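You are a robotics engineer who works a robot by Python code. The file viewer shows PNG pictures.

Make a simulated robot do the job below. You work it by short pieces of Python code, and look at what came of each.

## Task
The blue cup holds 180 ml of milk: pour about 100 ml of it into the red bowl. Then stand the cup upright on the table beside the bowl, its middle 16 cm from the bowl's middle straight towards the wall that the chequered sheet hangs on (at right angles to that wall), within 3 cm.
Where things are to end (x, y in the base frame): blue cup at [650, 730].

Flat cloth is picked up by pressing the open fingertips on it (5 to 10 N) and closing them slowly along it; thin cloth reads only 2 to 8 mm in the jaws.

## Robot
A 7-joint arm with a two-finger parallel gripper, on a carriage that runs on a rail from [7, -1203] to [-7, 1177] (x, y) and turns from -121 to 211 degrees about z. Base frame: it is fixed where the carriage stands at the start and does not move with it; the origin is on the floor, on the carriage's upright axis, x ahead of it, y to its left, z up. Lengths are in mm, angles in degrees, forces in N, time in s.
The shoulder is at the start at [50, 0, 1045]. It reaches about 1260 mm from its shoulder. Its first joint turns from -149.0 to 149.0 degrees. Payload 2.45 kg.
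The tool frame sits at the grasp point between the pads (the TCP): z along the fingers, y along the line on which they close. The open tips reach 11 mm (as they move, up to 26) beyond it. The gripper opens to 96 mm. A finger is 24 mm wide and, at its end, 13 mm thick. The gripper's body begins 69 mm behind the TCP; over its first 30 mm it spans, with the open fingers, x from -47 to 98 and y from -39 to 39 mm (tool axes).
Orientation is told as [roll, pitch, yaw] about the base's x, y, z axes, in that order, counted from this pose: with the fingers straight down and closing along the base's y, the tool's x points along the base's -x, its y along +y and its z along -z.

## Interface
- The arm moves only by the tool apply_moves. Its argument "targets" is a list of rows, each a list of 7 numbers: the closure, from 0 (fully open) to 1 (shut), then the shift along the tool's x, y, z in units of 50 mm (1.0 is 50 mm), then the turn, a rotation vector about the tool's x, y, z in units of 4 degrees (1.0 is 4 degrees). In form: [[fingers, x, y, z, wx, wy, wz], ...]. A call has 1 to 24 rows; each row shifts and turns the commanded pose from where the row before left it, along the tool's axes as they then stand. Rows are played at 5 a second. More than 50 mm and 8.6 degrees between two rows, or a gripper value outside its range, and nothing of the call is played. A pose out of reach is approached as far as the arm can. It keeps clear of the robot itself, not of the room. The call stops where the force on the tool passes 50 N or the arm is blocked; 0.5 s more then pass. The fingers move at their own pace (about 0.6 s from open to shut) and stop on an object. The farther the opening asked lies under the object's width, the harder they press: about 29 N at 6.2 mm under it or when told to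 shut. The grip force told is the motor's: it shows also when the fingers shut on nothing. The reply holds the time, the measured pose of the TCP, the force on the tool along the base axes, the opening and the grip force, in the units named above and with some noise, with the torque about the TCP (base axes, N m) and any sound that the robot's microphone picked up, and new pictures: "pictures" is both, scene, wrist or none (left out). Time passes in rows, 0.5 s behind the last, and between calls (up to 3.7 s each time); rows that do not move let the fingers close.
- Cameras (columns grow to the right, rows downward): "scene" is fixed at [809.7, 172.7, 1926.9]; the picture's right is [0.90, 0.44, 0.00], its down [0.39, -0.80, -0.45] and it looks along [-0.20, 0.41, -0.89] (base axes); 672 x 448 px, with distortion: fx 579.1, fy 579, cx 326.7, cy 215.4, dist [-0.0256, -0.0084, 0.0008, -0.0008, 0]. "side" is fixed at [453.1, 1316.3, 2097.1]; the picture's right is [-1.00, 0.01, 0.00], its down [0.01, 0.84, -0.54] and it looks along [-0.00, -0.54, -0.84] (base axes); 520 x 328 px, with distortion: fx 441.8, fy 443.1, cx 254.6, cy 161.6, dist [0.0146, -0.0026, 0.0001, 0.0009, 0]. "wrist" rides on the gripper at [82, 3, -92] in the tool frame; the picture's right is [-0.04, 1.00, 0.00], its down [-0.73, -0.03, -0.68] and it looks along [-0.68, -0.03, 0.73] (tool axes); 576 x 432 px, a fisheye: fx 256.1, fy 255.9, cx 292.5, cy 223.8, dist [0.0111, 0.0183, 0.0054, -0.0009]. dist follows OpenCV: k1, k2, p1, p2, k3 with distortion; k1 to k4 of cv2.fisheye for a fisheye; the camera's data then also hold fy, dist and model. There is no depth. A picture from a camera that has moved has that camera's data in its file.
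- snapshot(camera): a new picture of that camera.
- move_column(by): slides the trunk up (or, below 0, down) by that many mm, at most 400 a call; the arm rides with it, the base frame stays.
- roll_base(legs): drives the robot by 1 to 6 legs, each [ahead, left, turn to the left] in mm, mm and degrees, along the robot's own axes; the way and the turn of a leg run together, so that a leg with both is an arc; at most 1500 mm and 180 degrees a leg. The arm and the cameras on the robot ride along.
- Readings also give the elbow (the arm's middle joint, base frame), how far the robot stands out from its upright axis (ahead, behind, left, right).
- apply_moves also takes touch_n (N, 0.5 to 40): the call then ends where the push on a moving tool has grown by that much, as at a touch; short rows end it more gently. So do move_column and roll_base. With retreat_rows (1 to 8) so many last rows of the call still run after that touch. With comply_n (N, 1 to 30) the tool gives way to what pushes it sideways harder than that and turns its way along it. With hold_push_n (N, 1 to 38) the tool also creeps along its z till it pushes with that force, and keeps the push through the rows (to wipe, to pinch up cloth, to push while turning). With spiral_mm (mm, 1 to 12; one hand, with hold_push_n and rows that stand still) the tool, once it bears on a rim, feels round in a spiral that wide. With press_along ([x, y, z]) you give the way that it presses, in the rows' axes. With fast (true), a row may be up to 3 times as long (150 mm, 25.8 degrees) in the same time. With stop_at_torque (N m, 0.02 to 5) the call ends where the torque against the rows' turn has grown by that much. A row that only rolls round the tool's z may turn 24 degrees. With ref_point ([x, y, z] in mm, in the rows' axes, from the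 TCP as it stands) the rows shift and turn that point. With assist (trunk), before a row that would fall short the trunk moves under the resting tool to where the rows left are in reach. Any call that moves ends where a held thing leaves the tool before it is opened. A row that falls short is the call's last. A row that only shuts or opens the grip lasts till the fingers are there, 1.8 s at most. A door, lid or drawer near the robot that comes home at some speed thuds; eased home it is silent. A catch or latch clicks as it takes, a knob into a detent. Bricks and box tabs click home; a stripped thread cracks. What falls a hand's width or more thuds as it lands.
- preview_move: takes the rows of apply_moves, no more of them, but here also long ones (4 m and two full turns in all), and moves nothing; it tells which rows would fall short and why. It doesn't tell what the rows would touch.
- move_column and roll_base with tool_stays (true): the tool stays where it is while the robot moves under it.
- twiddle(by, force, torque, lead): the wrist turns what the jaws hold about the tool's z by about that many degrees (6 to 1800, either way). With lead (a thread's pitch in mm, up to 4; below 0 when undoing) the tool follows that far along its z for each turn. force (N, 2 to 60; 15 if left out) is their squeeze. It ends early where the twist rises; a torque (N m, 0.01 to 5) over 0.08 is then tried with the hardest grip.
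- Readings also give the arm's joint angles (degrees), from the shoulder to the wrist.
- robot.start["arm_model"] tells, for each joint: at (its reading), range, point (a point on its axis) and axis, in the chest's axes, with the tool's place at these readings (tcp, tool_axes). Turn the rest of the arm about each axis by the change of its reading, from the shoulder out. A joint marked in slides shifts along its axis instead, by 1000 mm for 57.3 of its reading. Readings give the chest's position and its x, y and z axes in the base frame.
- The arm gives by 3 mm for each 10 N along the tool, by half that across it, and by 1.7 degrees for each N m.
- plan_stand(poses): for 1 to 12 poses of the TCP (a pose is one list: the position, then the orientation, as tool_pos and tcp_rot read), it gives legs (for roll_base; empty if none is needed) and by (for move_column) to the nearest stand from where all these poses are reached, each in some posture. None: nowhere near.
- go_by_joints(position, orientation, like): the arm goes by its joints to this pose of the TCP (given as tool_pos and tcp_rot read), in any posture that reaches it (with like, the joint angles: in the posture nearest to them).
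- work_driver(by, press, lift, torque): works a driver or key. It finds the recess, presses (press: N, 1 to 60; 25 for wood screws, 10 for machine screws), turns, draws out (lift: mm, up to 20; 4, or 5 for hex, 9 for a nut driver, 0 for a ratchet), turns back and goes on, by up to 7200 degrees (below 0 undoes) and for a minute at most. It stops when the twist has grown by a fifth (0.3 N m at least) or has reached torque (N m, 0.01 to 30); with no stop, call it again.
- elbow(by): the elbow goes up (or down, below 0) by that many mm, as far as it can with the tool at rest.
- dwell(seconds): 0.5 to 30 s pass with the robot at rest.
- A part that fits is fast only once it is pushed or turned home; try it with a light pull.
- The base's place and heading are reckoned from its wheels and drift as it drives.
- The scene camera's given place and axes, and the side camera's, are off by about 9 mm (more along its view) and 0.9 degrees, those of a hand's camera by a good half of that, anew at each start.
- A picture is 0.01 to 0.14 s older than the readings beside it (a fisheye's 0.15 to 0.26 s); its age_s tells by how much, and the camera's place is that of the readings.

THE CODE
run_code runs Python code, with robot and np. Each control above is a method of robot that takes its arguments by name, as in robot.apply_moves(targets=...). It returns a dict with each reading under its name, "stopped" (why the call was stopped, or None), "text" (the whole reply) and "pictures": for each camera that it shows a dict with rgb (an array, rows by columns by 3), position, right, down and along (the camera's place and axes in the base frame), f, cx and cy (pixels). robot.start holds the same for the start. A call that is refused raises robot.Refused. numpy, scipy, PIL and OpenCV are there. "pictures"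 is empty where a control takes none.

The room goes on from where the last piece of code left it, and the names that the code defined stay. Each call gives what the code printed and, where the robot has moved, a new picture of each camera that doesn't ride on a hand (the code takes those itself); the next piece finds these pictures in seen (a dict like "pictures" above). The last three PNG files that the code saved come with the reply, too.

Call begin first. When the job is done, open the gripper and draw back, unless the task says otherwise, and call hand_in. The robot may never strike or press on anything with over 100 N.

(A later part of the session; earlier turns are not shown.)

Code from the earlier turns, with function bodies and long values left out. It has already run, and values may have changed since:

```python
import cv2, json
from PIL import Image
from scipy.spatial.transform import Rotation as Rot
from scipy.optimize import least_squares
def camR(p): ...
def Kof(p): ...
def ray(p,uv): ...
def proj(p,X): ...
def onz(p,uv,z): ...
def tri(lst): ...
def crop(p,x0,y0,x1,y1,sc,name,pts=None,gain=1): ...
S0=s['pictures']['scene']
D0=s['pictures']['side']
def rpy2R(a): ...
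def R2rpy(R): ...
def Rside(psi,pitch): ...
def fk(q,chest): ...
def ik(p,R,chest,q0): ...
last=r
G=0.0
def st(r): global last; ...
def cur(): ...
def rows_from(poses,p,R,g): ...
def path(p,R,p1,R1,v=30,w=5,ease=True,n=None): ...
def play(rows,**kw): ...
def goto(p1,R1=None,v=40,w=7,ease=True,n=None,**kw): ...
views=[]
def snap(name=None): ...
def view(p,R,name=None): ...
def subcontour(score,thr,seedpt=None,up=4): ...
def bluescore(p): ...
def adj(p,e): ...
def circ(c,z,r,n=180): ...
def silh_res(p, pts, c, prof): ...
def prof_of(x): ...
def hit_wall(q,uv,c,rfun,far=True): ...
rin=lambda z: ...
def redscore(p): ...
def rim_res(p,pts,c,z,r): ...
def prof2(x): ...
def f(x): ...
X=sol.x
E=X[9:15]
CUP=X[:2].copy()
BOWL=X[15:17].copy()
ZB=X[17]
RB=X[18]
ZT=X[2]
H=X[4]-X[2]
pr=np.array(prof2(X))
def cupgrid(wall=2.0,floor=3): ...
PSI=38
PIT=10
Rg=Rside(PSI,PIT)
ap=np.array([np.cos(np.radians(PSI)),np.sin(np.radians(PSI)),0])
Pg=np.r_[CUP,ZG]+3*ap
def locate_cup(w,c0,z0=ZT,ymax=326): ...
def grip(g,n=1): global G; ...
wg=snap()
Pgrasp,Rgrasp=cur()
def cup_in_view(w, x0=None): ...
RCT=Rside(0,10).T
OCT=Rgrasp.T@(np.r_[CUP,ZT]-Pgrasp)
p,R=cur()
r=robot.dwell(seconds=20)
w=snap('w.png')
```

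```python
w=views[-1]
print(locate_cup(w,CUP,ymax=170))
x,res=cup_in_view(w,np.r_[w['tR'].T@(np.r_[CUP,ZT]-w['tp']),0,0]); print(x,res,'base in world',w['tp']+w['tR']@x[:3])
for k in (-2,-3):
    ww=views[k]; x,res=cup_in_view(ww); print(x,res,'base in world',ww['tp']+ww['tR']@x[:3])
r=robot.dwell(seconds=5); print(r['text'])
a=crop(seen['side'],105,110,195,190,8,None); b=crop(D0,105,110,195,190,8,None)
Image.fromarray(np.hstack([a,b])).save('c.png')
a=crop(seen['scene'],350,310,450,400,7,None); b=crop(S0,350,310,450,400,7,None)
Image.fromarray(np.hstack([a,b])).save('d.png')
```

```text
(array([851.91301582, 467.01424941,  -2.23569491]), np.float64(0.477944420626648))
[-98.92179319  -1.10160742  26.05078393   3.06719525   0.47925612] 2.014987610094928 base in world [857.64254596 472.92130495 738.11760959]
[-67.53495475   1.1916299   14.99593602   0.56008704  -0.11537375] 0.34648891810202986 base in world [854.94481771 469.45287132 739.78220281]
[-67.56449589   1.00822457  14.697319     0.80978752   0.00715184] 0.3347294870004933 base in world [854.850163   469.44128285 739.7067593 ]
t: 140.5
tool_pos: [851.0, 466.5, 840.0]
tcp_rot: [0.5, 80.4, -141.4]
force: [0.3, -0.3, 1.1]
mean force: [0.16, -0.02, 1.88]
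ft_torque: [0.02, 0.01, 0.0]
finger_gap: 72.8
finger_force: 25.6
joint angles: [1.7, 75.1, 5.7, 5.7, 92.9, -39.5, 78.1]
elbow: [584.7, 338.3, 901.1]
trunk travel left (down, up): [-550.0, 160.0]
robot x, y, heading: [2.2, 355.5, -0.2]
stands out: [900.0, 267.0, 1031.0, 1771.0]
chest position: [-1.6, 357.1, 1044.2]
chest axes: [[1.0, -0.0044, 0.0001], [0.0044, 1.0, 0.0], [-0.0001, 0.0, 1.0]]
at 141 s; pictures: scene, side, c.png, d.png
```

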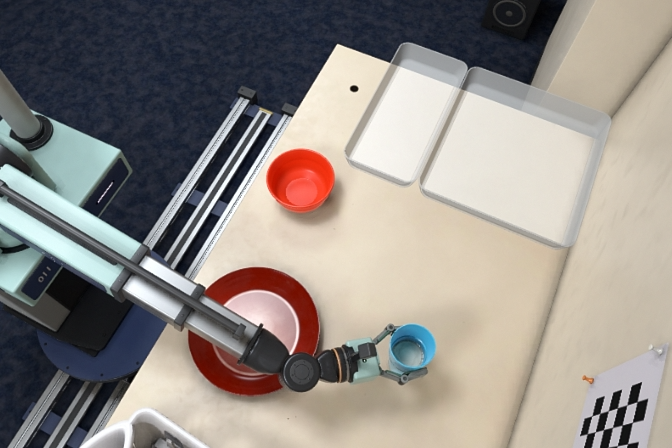

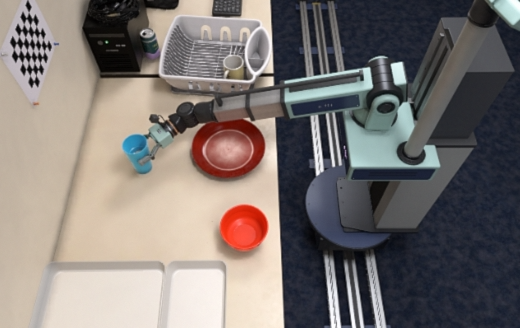

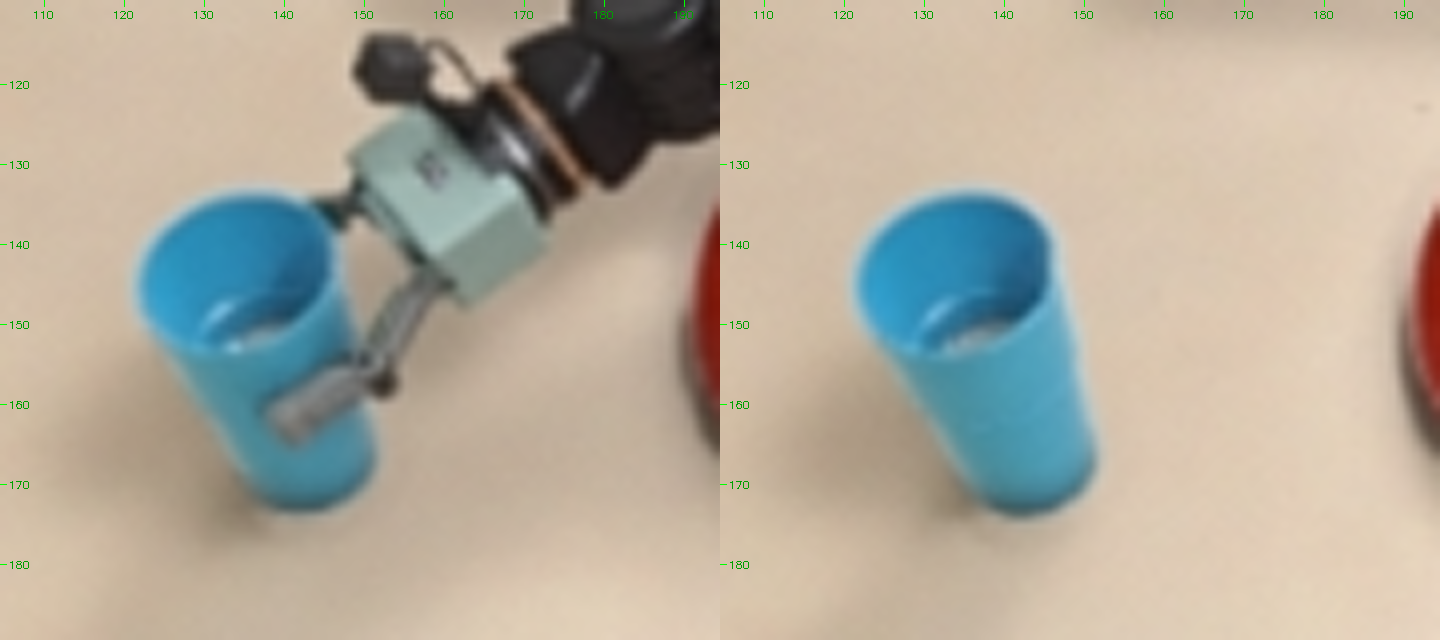

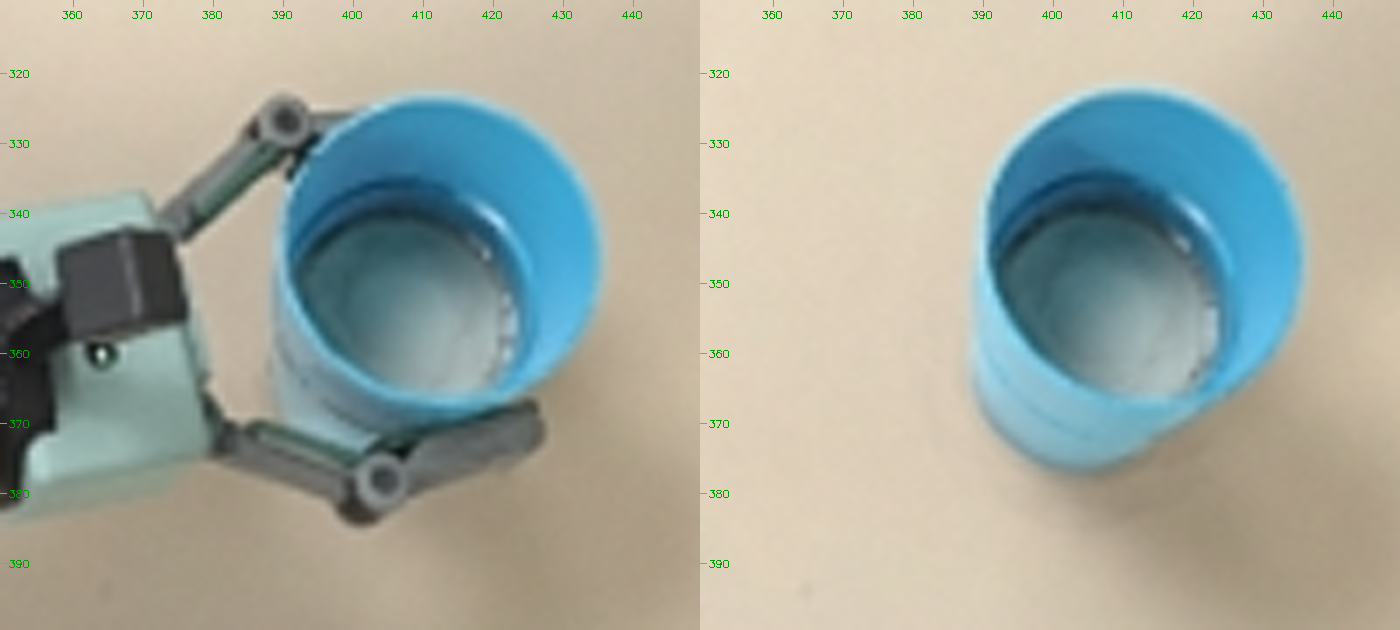

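```python
print(G, 0.31+(0.343-0.31)*1/1)
up=cur()[1].T@np.array([0,0,1.])
for i in range(4):
    r=robot.apply_moves(targets=[[0.343]+[float(v) for v in up*3/50]+[0,0,0]]); st(r)
    st(robot.dwell(seconds=3))
w=snap('w.png'); print(locate_cup(w,CUP,ymax=170))
```

```text
0.343 0.343
t 141.2 stop None pos [851.7, 466.1, 840.1] rot [1.3, 80.3, -140.7] F [0.0, 0.1, -1.9] gap 72.4 25.5 q [1.7, 75.2, 5.7, 5.7, 92.7, -39.5, 78.2] []
t 144.2 stop None pos [851.7, 466.1, 840.3] rot [1.0, 80.2, -140.9] F [-0.18, 0.01, -2.41] gap 72.4 25.3 q [1.7, 75.2, 5.7, 5.7, 92.8, -39.5, 78.2] []
t 144.7 stop None pos [852.6, 467.0, 844.0] rot [1.2, 80.3, -140.6] F [-0.2, 0.3, -2.5] gap 72.4 25.4 q [1.7, 75.5, 5.6, 5.6, 92.3, -39.4, 78.7] []
t 147.7 stop None pos [852.6, 467.0, 844.1] rot [1.1, 80.2, -140.8] F [0.16, 0.12, -2.14] gap 72.4 25.7 q [1.7, 75.5, 5.6, 5.6, 92.4, -39.5, 78.7] []
t 148.6 stop None pos [852.3, 466.4, 847.7] rot [1.0, 80.2, -140.9] F [-0.3, -0.3, -2.0] gap 72.4 25.7 q [1.8, 75.8, 5.6, 5.6, 92.0, -39.5, 79.2] []
t 151.6 stop None pos [852.4, 466.3, 847.3] rot [1.1, 80.2, -140.6] F [0.07, 0.08, -2.16] gap 72.4 26.1 q [1.8, 75.7, 5.6, 5.6, 92.1, -39.5, 79.1] []
t 152.4 stop None pos [853.5, 467.2, 849.4] rot [1.0, 80.1, -140.9] F [-0.3, 0.1, -1.7] gap 72.4 25.5 q [1.8, 76.0, 5.6, 5.6, 91.7, -39.5, 79.6] []
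t 155.4 stop None pos [853.5, 467.2, 849.7] rot [1.0, 80.1, -140.8] F [-0.01, -0.04, -2.24] gap 72.4 25.6 q [1.8, 76.0, 5.6, 5.6, 91.7, -39.5, 79.5] []
(array([852.34635658, 467.95674885,   9.15089027]), np.float64(0.48332594353938885))
at 155 s; pictures: scene, side, w.png
```

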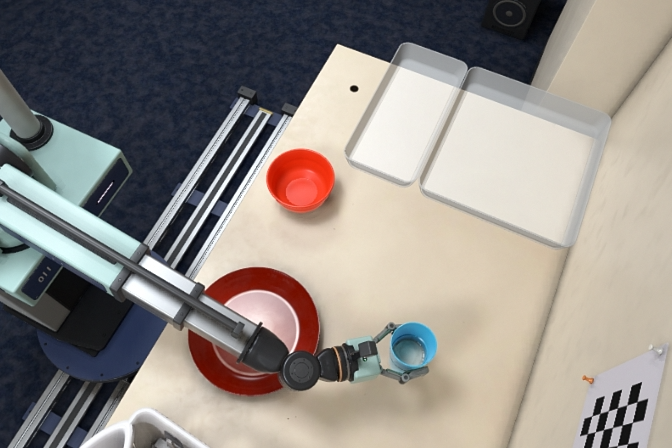

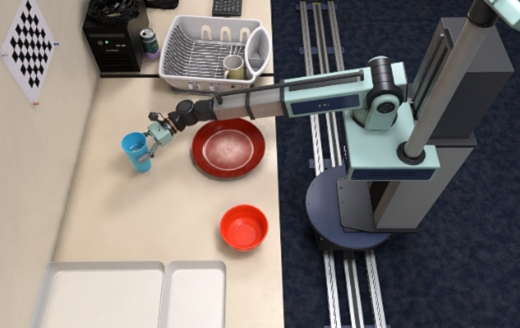

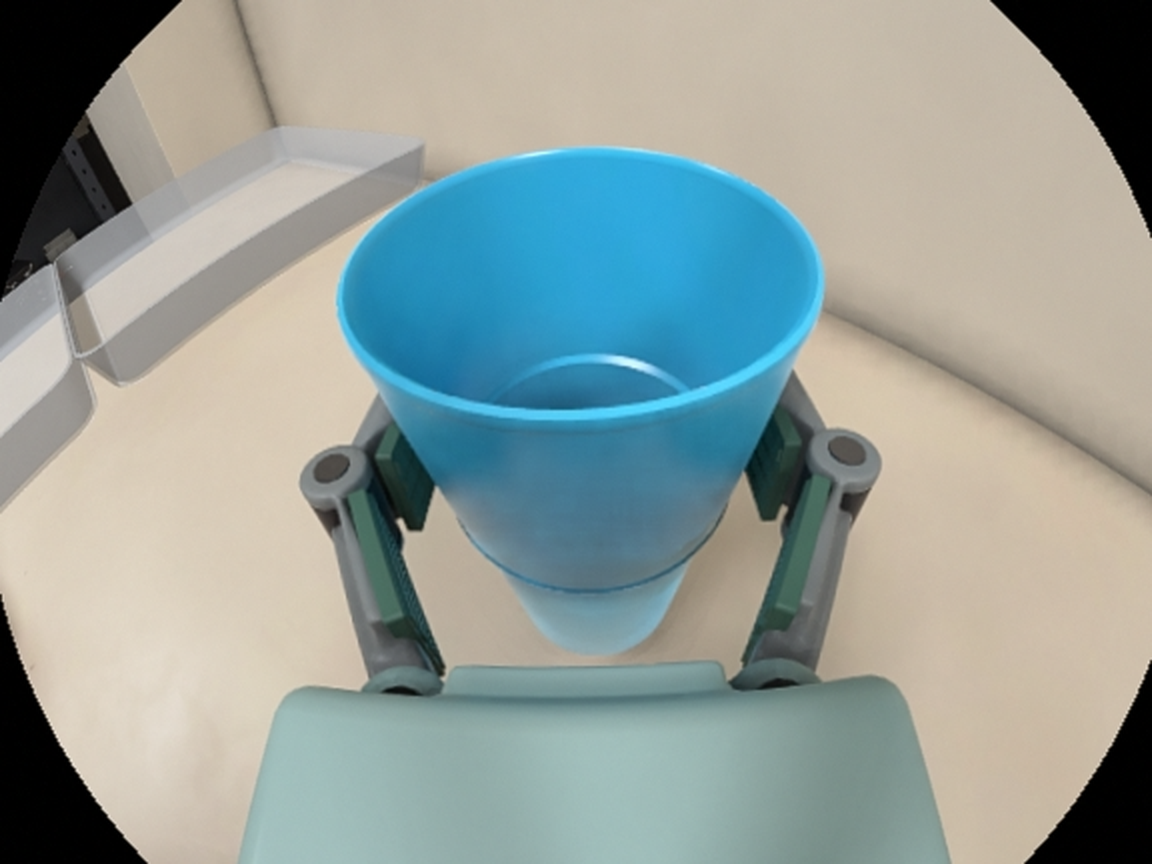

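```python
print(goto.__globals__['G'], goto.__globals__ is globals())
def cup_in_hand(w,x0):
    c=subcontour(bluescore(w),35)[::6]; c=c[(c[:,1]<329)&(c[:,1]>2)]
    q=adj(w,E)
    def ff(x):
        Rc=w['tR']@Rot.from_rotvec(np.radians([0,x[3],x[4]])).as_matrix()@RCT
        o=w['tp']+w['tR']@x[:3]
        qq=dict(q); qq['position']=Rc.T@(q['position']-o)
        for k in ('right','down','along'): qq[k]=Rc.T@q[k]
        return silh_res(qq,c,(0,0),[tuple(v) for v in pr])
    so=least_squares(ff,x0,loss='soft_l1',f_scale=0.5)
    return so.x,np.median(np.abs(so.fun))
XH,res=cup_in_hand(views[-1],np.r_[-98,0,19,0,0]); print(XH,res)
p,R=cur(); Rg=Rside(PSI,PIT)
goto(p+[0,0,12],Rg,v=8); goto(p+[-15,10,0],Rg,v=10); goto(p+[-30,25,10],Rg,v=10)
r=robot.dwell(seconds=1); r=robot.dwell(seconds=30); st(r); F_full=r['mean force']
w=snap('w.png'); print(cup_in_hand(w,XH))
```

```text
0.343 True
[-97.54190105  -2.72166988  20.58234819   1.76837884   0.61309075] 1.0152425449832043
t 156.6 stop None pos [851.2, 467.0, 861.7] rot [0.4, 79.9, -141.9] F [0.0, 0.1, -2.0] gap 72.4 26.2 q [1.6, 77.1, 5.5, 5.5, 89.8, -38.7, 81.9] []
t 157.8 stop None pos [839.2, 478.1, 850.6] rot [0.2, 80.0, -141.7] F [-0.5, -0.6, -1.3] gap 72.4 26.1 q [0.7, 76.0, 5.2, 5.2, 91.4, -38.4, 80.1] []
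t 159.0 stop None pos [824.7, 491.7, 858.2] rot [0.1, 79.8, -141.8] F [-0.1, -0.2, -2.9] gap 72.4 26.3 q [-0.5, 76.4, 4.7, 4.7, 91.1, -37.2, 80.8] []
t 190.0 stop None pos [824.3, 491.9, 861.1] rot [0.1, 79.9, -141.8] F [0.0, 0.03, -2.25] gap 72.4 25.3 q [-0.6, 76.4, 4.7, 4.7, 91.1, -37.1, 80.8] []
(array([-98.94243714,  -2.15684127,  22.11361592,   1.5060546 ,   0.68785638]), np.float64(1.328915432665387))
at 190 s; pictures: scene, side, w.png
```

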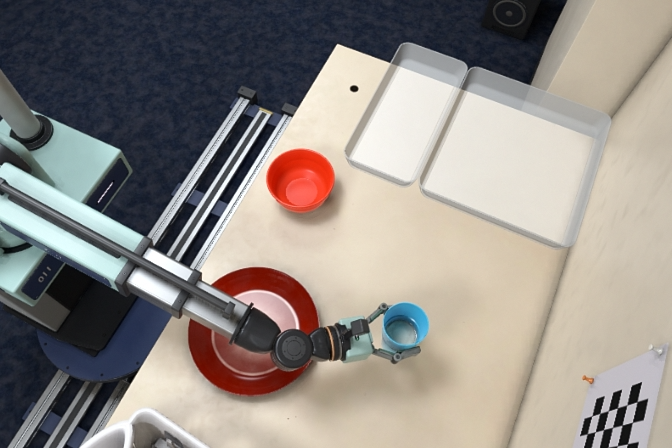

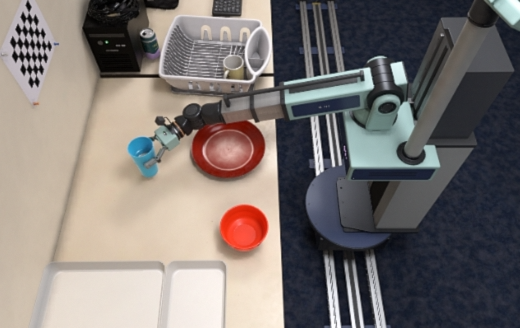

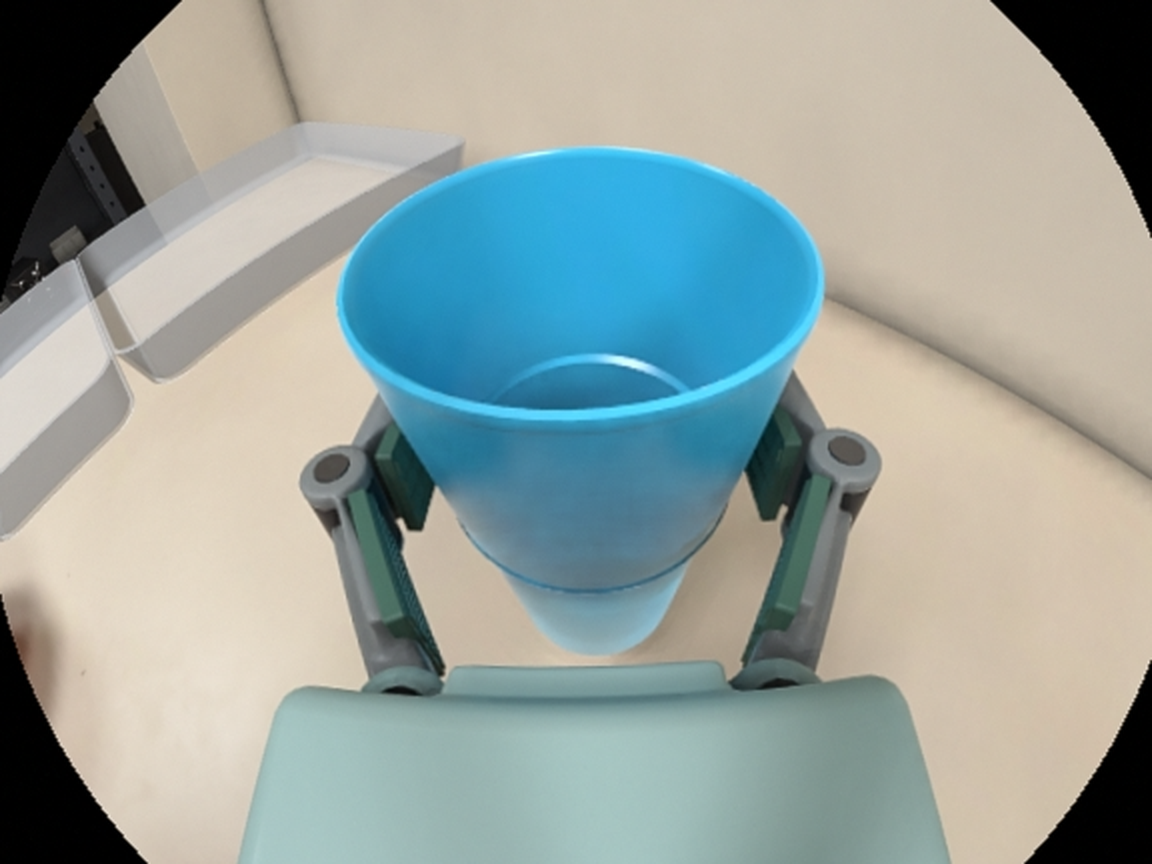

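```python
AX=Rside(0,10).T@np.array([0,0,1.]); BASE_T=np.array([-98.,0,19]); RIM_T=BASE_T+AX*H; LIP_T=RIM_T+np.array([0,-41,0]); print(RIM_T)
Rup=Rside(90,10)
def Rtilt(th): return Rot.from_euler('y',-th,degrees=True).as_matrix()@Rup
def box(a,b,n=7): return np.stack(np.meshgrid(*[np.linspace(a[i],b[i],n) for i in range(3)]),-1).reshape(-1,3)
cupP=np.vstack([circ((0,0),h,np.interp(h,pr[:,0],pr[:,1]),48) for h in np.linspace(0,H,25)])@RCT.T+BASE_T
parts={'cup':cupP,'finger':box((-12,-50,-30),(12,-36,20)),'knuckle':box((-15,-61,-46),(15,-40,-24)),'link':box((-15,-52,-70),(15,-25,-46)),'body':box((-47,-39,-125),(47,39,-69)),'cam':box((60,-25,-125),(100,25,-69)),'wrist':box((-55,-55,-270),(55,55,-125))}
rimP=circ(BOWL,ZB,RB,120)
def clear(p,R):
    o={}
    for k,P in parts.items():
        W=P@R.T+p; o[k]=(int(np.linalg.norm(W[:,None]-rimP[None],axis=2).min()),int(W[:,2].min()-ZB))
    return o
TH=[0,15,30,45,58,65,75]; LX=[609,580,545,515,504,504,504]; LZ=[910,918,912,892,874,867,860]
from scipy.interpolate import PchipInterpolator as PC
fx,fz=PC(TH,LX),PC(TH,LZ)
YL=BOWL[1]+1
def pourpose(th):
    R=Rtilt(th); return np.array([fx(th),YL,fz(th)])-R@LIP_T,R
ch=np.array(last['chest position'])
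for th in (0,10,20,30,40,50,58,65,70,75):
    p,R=pourpose(th); print(th,p.round(),clear(p,R),ik(p,R,ch,[-15,80,4,4,80,-70,80-th]))
p1,R1=pourpose(0)
r=goto(p1,R1,v=22,w=4)
r=robot.dwell(seconds=1); r=robot.dwell(seconds=30); st(r); F_up0=r['mean force']; snap('w.png')
```

```text
[45.16895525  0.         -6.24454961]
0 [650. 727. 864.] {'cup': (56, -47), 'finger': (54, 36), 'knuckle': (52, 41), 'link': (65, 45), 'body': (74, 17), 'cam': (144, 123), 'wrist': (99, 19)} [-14.6  77.1   5.1   5.1  83.2 -73.7  79.4]
10 [639. 727. 879.] {'cup': (55, -36), 'finger': (54, 43), 'knuckle': (51, 46), 'link': (64, 51), 'body': (72, 26), 'cam': (143, 132), 'wrist': (97, 25)} [-15.   78.    4.5   4.5  83.4 -71.7  70.4]
20 [623. 727. 888.] {'cup': (51, -27), 'finger': (49, 44), 'knuckle': (47, 45), 'link': (58, 52), 'body': (68, 30), 'cam': (138, 134), 'wrist': (93, 26)} [-15.6  78.3   3.9   3.9  84.2 -69.6  60.6]
30 [603. 727. 893.] {'cup': (44, -19), 'finger': (43, 42), 'knuckle': (41, 41), 'link': (51, 49), 'body': (60, 31), 'cam': (130, 129), 'wrist': (86, 25)} [-16.3  78.    3.2   3.2  85.5 -67.5  50.1]
40 [584. 727. 891.] {'cup': (35, -15), 'finger': (35, 34), 'knuckle': (33, 31), 'link': (40, 40), 'body': (51, 27), 'cam': (117, 117), 'wrist': (77, 18)} [-17.   76.9   2.5   2.5  87.5 -65.5  38.6]
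50 [570. 727. 887.] {'cup': (30, -11), 'finger': (28, 26), 'knuckle': (24, 21), 'link': (30, 30), 'body': (44, 22), 'cam': (102, 101), 'wrist': (69, 11)} [-17.6  75.6   2.1   2.1  89.9 -64.   26.6]
58 [564. 727. 885.] {'cup': (29, -4), 'finger': (23, 21), 'knuckle': (17, 15), 'link': (24, 24), 'body': (41, 21), 'cam': (90, 88), 'wrist': (64, 8)} [-17.9  74.6   1.9   1.9  91.8 -63.2  17.1]
65 [563. 727. 885.] {'cup': (32, 4), 'finger': (21, 20), 'knuckle': (14, 12), 'link': (22, 22), 'body': (41, 22), 'cam': (81, 80), 'wrist': (61, 9)} [-18.   74.1   1.8   1.8  93.5 -62.8   9. ]
70 [561. 727. 886.] {'cup': (34, 13), 'finger': (21, 21), 'knuckle': (13, 12), 'link': (23, 22), 'body': (41, 25), 'cam': (75, 74), 'wrist': (59, 11)} [-18.2  73.9   1.8   1.8  94.6 -62.6   3.3]
75 [559. 727. 888.] {'cup': (36, 22), 'finger': (23, 23), 'knuckle': (14, 13), 'link': (24, 23), 'body': (42, 29), 'cam': (70, 69), 'wrist': (56, 14)} [-18.3  73.6   1.7   1.7  95.8 -62.5  -2.4]
t 194.7 stop None pos [650.1, 728.0, 863.5] rot [0.1, 80.3, -90.0] F [-0.2, -0.3, -1.7] gap 72.4 26.0 q [-14.8, 76.9, 5.1, 5.1, 83.6, -73.6, 79.0] []
t 225.7 stop None pos [650.1, 728.0, 863.5] rot [0.1, 80.3, -90.0] F [-0.01, 0.02, -2.22] gap 72.4 25.8 q [-14.8, 76.9, 5.1, 5.1, 83.6, -73.6, 79.0] []
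at 226 s; pictures: scene, side, w.png
```

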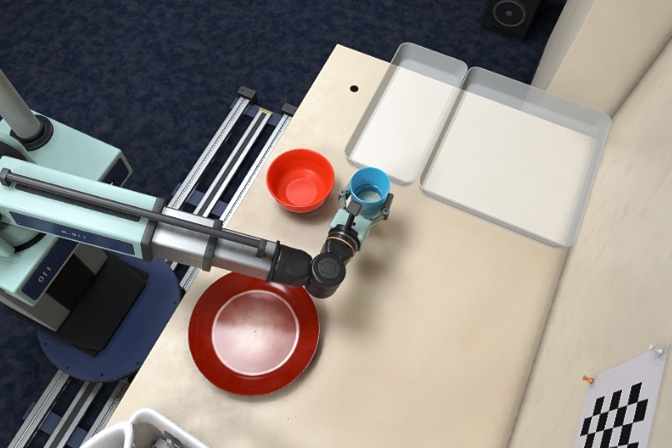

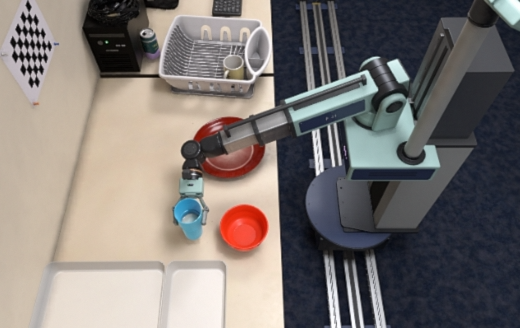

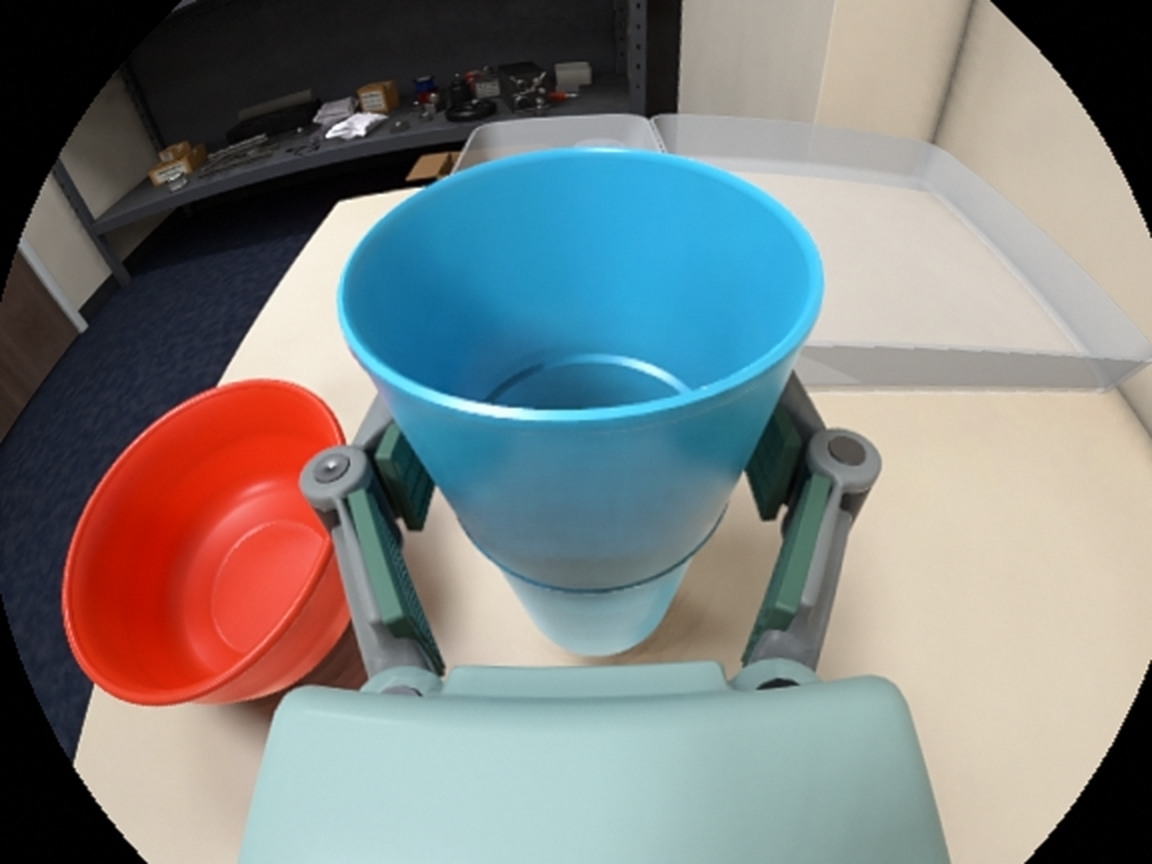

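```python
THC=0.0
def tilt(th,rate=10,hold=0,**kw):
    global THC
    n=int(max(1,np.ceil(abs(th-THC)/rate*5)))
    ths=THC+(th-THC)*(1-np.cos(np.pi*np.arange(1,n+1)/n))/2
    p,R=pourpose(THC); rows=rows_from([pourpose(t) for t in ths],p,R,G)+[[G,0,0,0,0,0,0]]*hold
    r=play(rows,**kw); THC=th; info(); return r
def info():
    p,R=cur(); a=R@AX; print('  tilt %.2f'%np.degrees(np.arccos(a[2])),'axis',a.round(3),'lip',(p+R@LIP_T).round(1))
tilt(45,10); st(robot.dwell(seconds=1)); w=snap('w1.png'); print(cup_in_hand(w,XH))
tilt(56,5); robot.dwell(seconds=1); st(robot.dwell(seconds=30)); F56=[last['mean force'][2]]; st(robot.dwell(seconds=30)); F56.append(last['mean force'][2]); info()
w=snap('w2.png'); print(cup_in_hand(w,XH))
```

```text
t 230.4 stop None pos [576.6, 726.8, 888.2] rot [80.6, 44.4, -13.7] F [0.5, 0.1, -2.0] gap 72.8 25.9 q [-17.6, 76.0, 2.3, 2.3, 89.2, -64.7, 32.4] []
  tilt 44.82 axis [-0.705 -0.004  0.709] lip [515.4 728.5 891.6]
t 231.4 stop None pos [576.4, 726.9, 888.0] rot [80.6, 44.4, -13.7] F [0.07, -0.14, -2.2] gap 72.8 25.9 q [-17.6, 76.0, 2.3, 2.3, 89.2, -64.7, 32.3] []
(array([-93.43675734,   1.68086052,  52.08530938,  15.64918065,  -0.7441447 ]), np.float64(3.4898953260734045))
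t 233.8 stop None pos [565.2, 727.0, 884.3] rot [83.7, 33.5, -11.9] F [-0.2, -0.7, -1.6] gap 72.8 26.0 q [-18.1, 74.5, 2.0, 2.0, 91.9, -63.4, 19.0] []
  tilt 55.98 axis [-0.829 -0.002  0.559] lip [504.5 728.9 875.8]
t 264.8 stop None pos [565.2, 727.0, 884.3] rot [83.7, 33.5, -11.9] F [-0.01, 0.02, -2.25] gap 72.8 25.6 q [-18.1, 74.5, 2.0, 2.0, 91.9, -63.3, 19.0] []
t 294.8 stop None pos [565.2, 727.0, 884.3] rot [83.7, 33.5, -11.9] F [-0.04, 0.05, -2.24] gap 72.8 25.6 q [-18.1, 74.5, 2.0, 2.0, 91.9, -63.3, 19.0] []
  tilt 55.98 axis [-0.829 -0.002  0.559] lip [504.5 728.9 875.8]
(array([-99.11813705,   0.68214579,  22.78140926,   2.30983159,  -0.6118574 ]), np.float64(1.875035005321294))
at 295 s; pictures: scene, side, w1.png, w2.png
```

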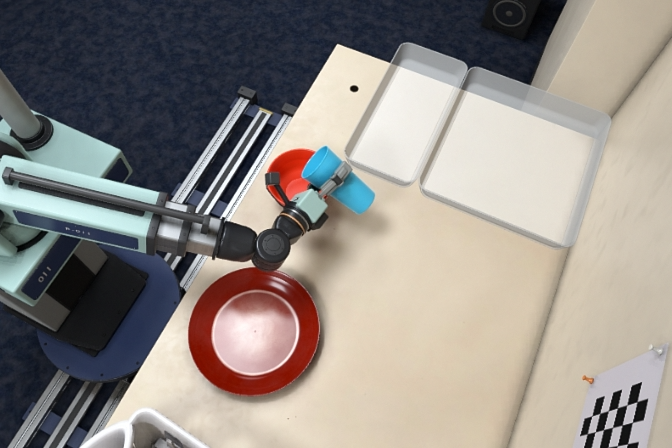

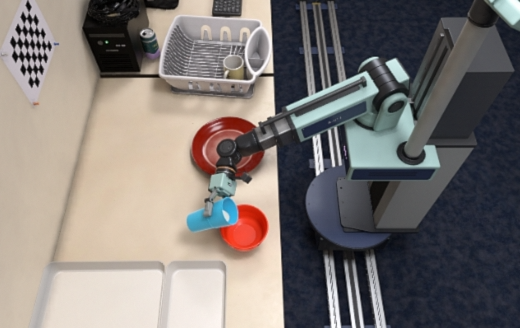

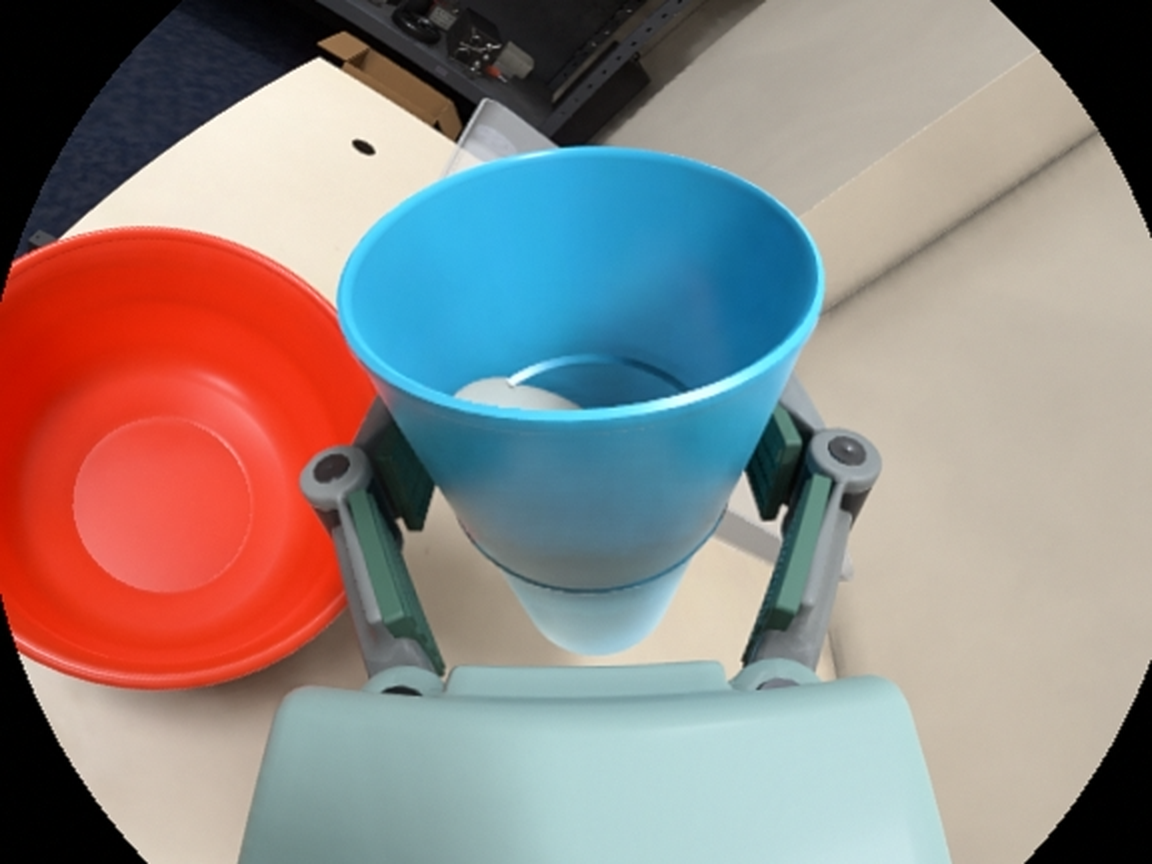

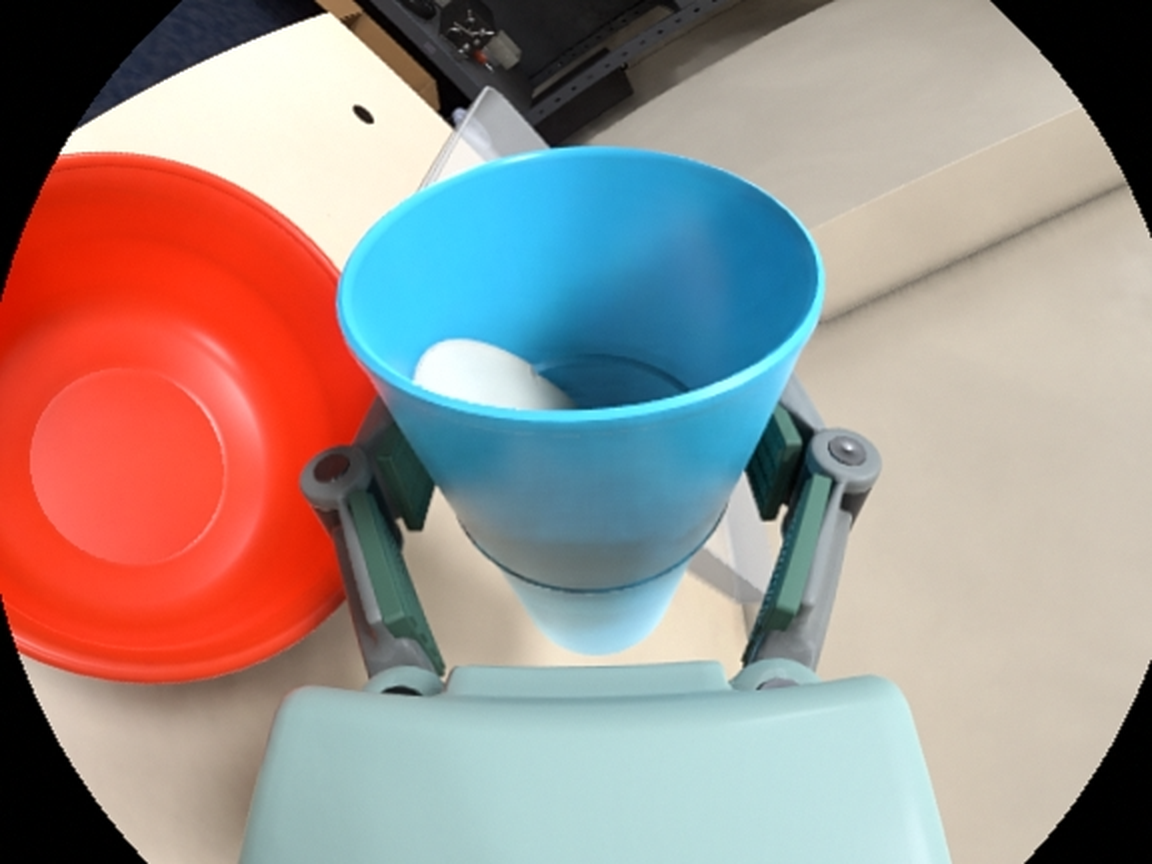

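```python
w=views[-1]; q=adj(w,E); p,R=cur(); lip=p+R@LIP_T
rim3=(circ((0,0),H,41.3,60)@RCT.T+BASE_T)@R.T+p
plumb=np.array([[lip[0],lip[1],z] for z in np.linspace(lip[2],747,20)])
pts=np.vstack([proj(q,rim3),proj(q,plumb),proj(q,circ(BOWL,ZB,RB,80)),proj(q,circ(BOWL,X[19],X[20],40))])
crop(w,0,40,440,380,3,'c.png',pts)
a=crop(seen['side'],180,170,280,265,7,None); b=crop(seen['scene'],255,135,385,230,7,None)
Image.fromarray(np.hstack([a,b])).save('d.png')
```

```text
at 295 s; pictures: c.png, d.png
```

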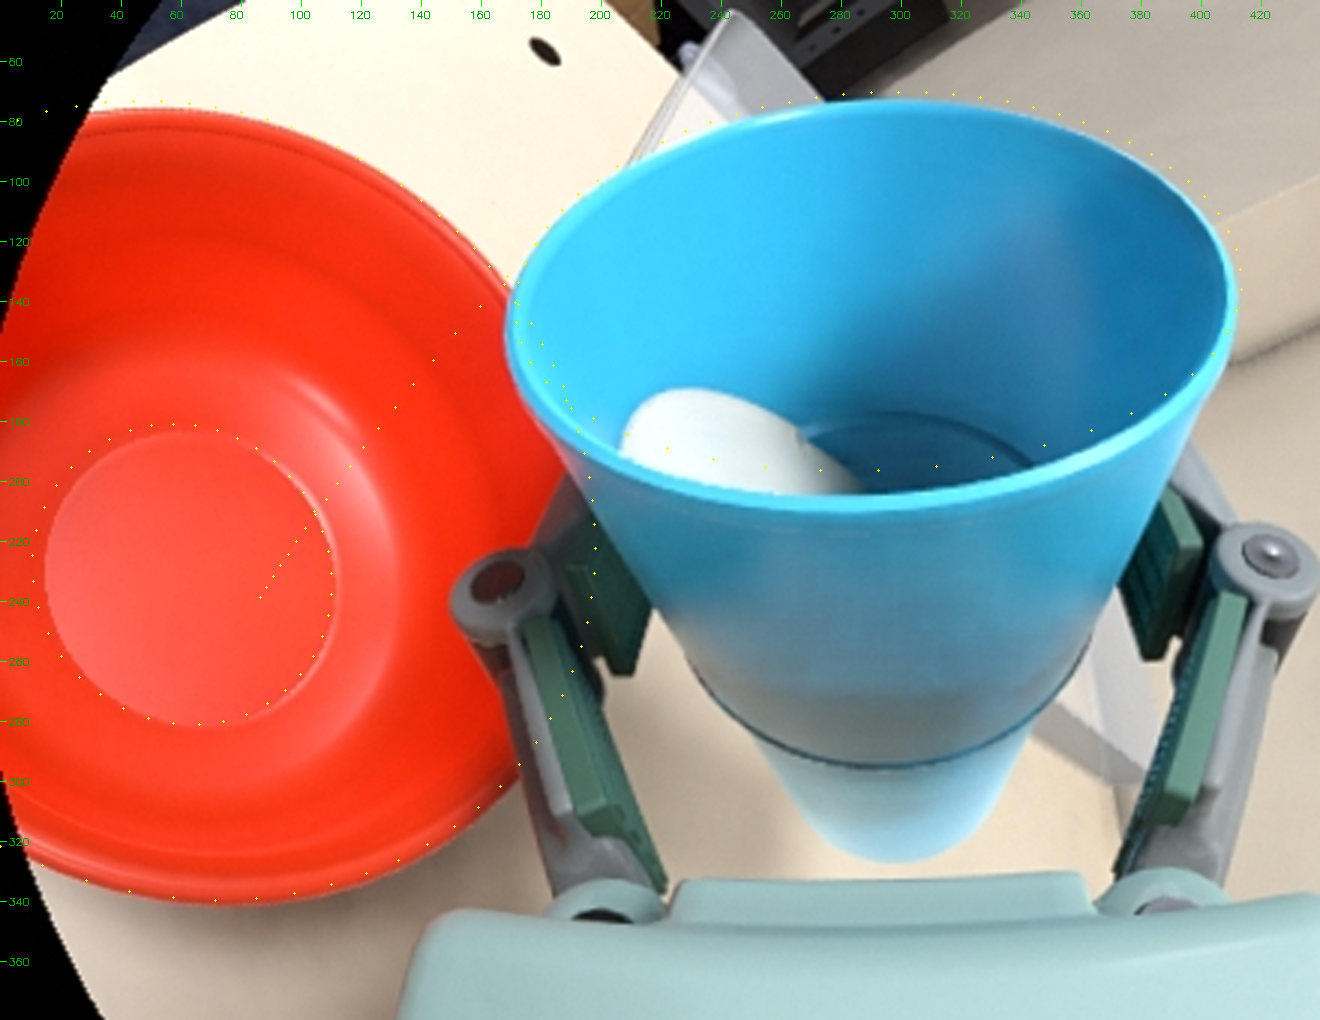

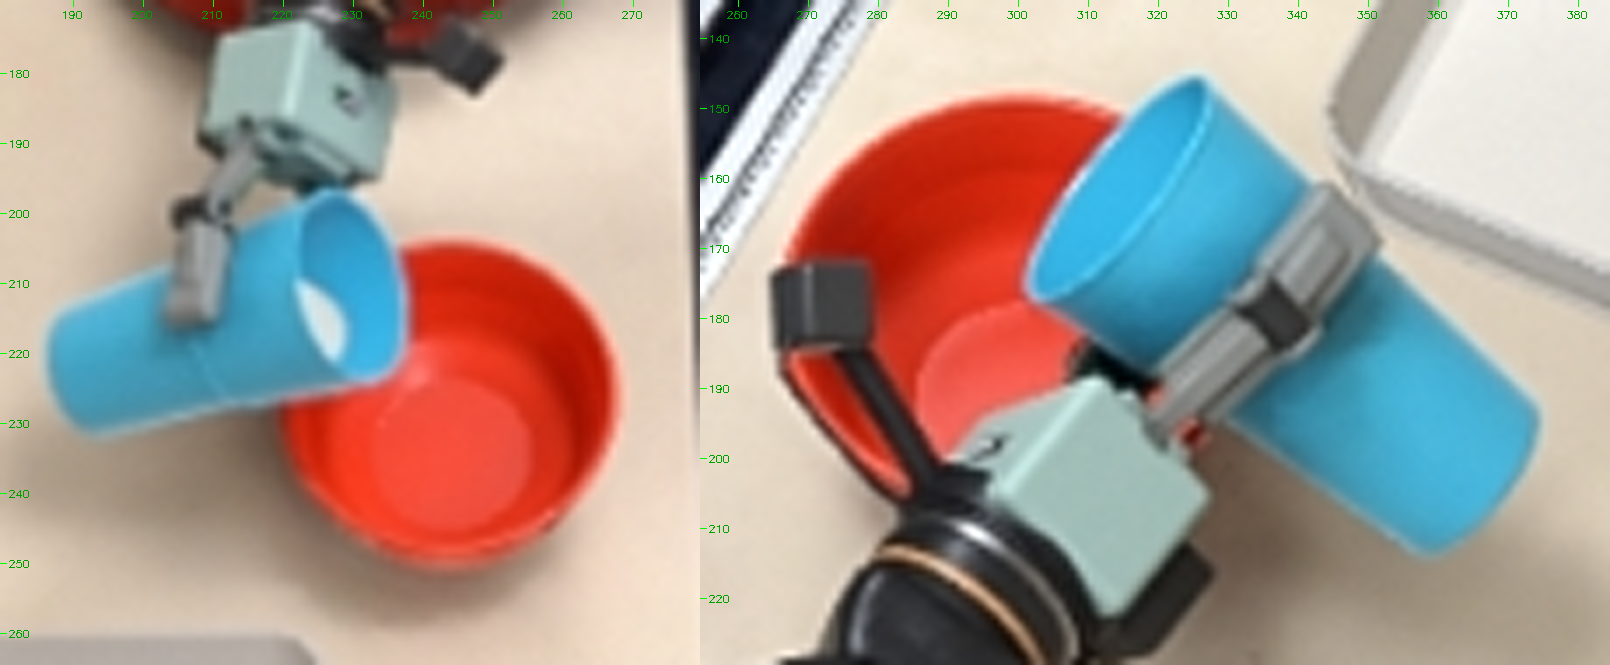

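```python
def strip(ws,name):
    ims=[cv2.resize(np.ascontiguousarray(w['rgb'][30:370,0:330]),None,fx=1.5,fy=1.5,interpolation=cv2.INTER_CUBIC) for w in ws]
    Image.fromarray(np.hstack(ims)).save(name)
def ml(F): return (F+2.245)/9.81/1.03*1000
tilt(62,4); st(robot.dwell(seconds=1)); a=snap()
tilt(68.5,3.5); b=snap(); st(robot.dwell(seconds=1.5)); c=snap()
st(robot.dwell(seconds=4)); d=snap(); info()
strip([a,b,c],'s.png')
st(robot.dwell(seconds=20)); print('poured ml',ml(last['mean force'][2])); snap('w.png')
```

```text
t 296.7 stop None pos [563.2, 726.6, 884.0] rot [84.8, 27.6, -11.3] F [-0.2, 0.5, -2.5] gap 72.8 26.4 q [-18.2, 74.1, 1.9, 1.9, 93.0, -62.9, 12.2] []
  tilt 61.95 axis [-0.883  0.     0.47 ] lip [503.7 728.4 869.2]
t 298.1 stop None pos [563.2, 726.6, 883.9] rot [84.9, 27.7, -11.3] F [-0.23, 0.0, -2.06] gap 72.8 25.7 q [-18.2, 74.1, 1.9, 1.9, 93.0, -62.9, 12.2] []
t 300.2 stop None pos [561.3, 727.3, 885.6] rot [86.5, 21.4, -10.7] F [0.6, 0.7, -2.4] gap 72.8 26.0 q [-18.4, 73.6, 1.8, 1.8, 94.8, -62.7, 4.7] []
  tilt 68.33 axis [-0.929 -0.001  0.369] lip [503.8 729.3 864.3]
t 302.6 stop None pos [561.3, 727.3, 885.8] rot [86.5, 21.3, -10.7] F [0.04, -0.02, -2.26] gap 72.5 25.2 q [-18.4, 73.6, 1.8, 1.8, 94.9, -62.7, 4.6] []
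t 307.4 stop None pos [561.3, 727.3, 885.8] rot [86.5, 21.3, -10.7] F [0.02, -0.07, -1.99] gap 72.5 25.9 q [-18.4, 73.6, 1.8, 1.8, 94.9, -62.7, 4.6] []
  tilt 68.43 axis [-0.93  -0.001  0.368] lip [503.9 729.3 864.4]
t 328.7 stop None pos [561.3, 727.3, 885.8] rot [86.5, 21.3, -10.7] F [0.02, 0.02, -2.05] gap 72.5 26.4 q [-18.4, 73.6, 1.8, 1.8, 94.9, -62.7, 4.6] []
poured ml 19.298714408717107
at 329 s; pictures: scene, side, s.png, w.png
```

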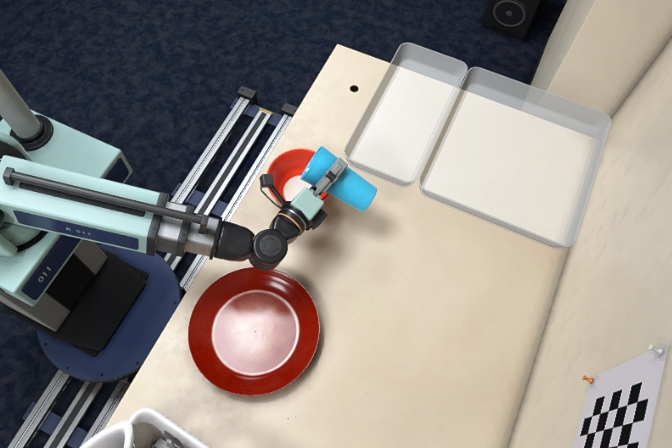

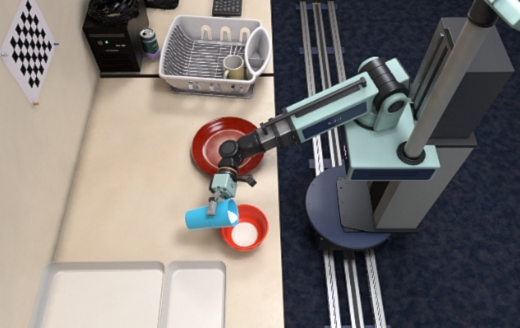

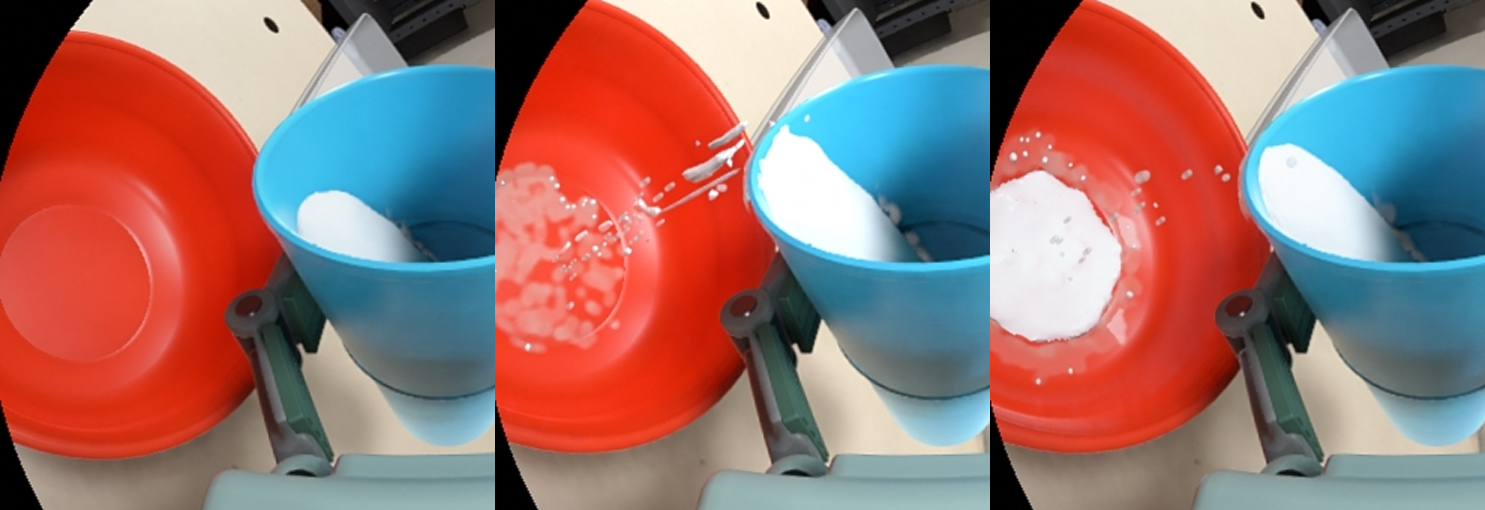

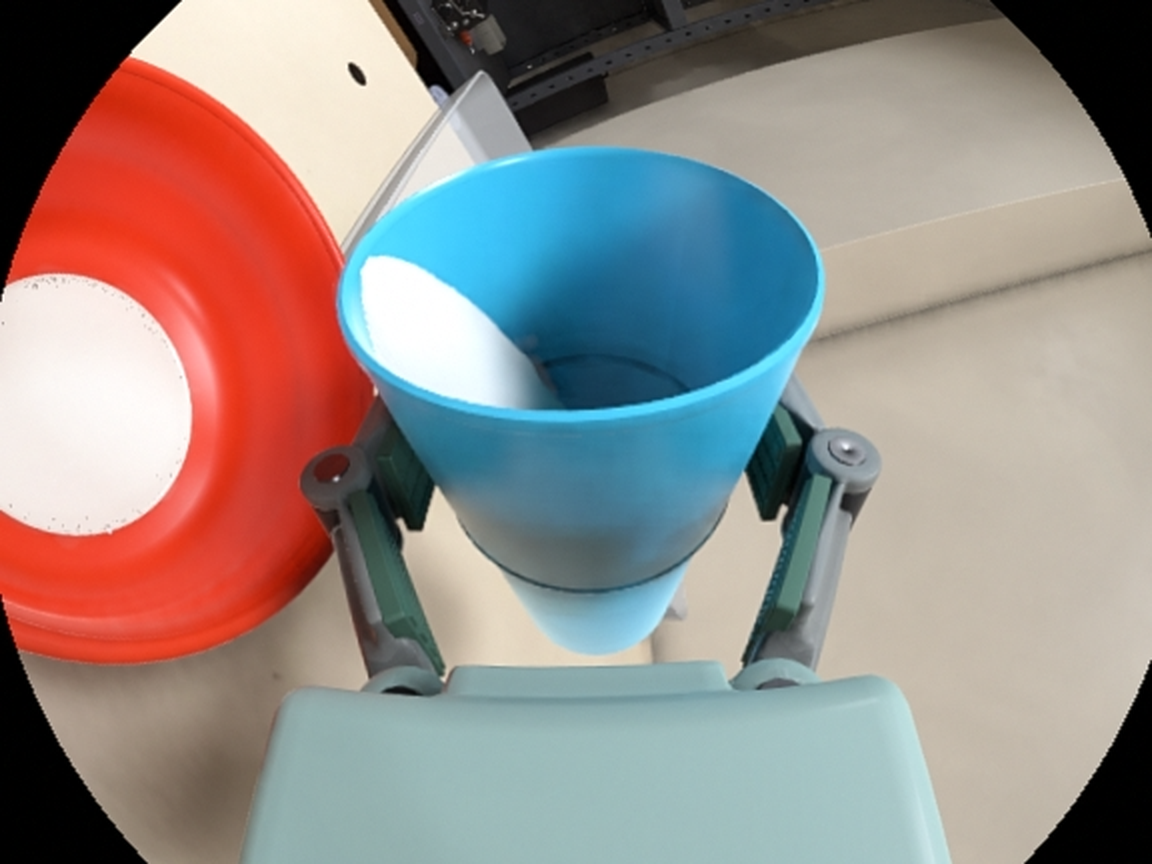

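```python
tilt(72.5,2); b=snap(); st(robot.dwell(seconds=1.0)); c=snap()
st(robot.dwell(seconds=4)); d=snap(); info()
strip([b,c,d],'s.png')
st(robot.dwell(seconds=25)); print('poured ml',ml(last['mean force'][2])); snap('w.png')
```

```text
t 331.0 stop None pos [559.7, 727.2, 886.4] rot [87.2, 17.4, -10.5] F [0.6, 0.6, -2.4] gap 72.5 25.9 q [-18.5, 73.4, 1.8, 1.8, 95.7, -62.6, 0.0] []
  tilt 72.39 axis [-0.953  0.     0.303] lip [503.9 729.2 861.1]
t 332.9 stop None pos [559.6, 727.1, 886.4] rot [87.2, 17.3, -10.5] F [0.13, -0.1, -1.9] gap 72.5 25.8 q [-18.5, 73.4, 1.8, 1.8, 95.7, -62.6, 0.0] []
t 337.8 stop None pos [559.6, 727.1, 886.4] rot [87.2, 17.3, -10.5] F [0.0, 0.18, -1.51] gap 72.5 25.7 q [-18.5, 73.4, 1.8, 1.8, 95.7, -62.6, 0.0] []
  tilt 72.48 axis [-0.954  0.     0.301] lip [503.8 729.1 861. ]
t 364.0 stop None pos [559.5, 727.1, 886.4] rot [87.2, 17.3, -10.5] F [0.03, 0.03, -1.47] gap 72.5 25.6 q [-18.5, 73.4, 1.8, 1.8, 95.7, -62.6, 0.0] []
poured ml 76.70001880387558
at 364 s; pictures: scene, side, s.png, w.png
```

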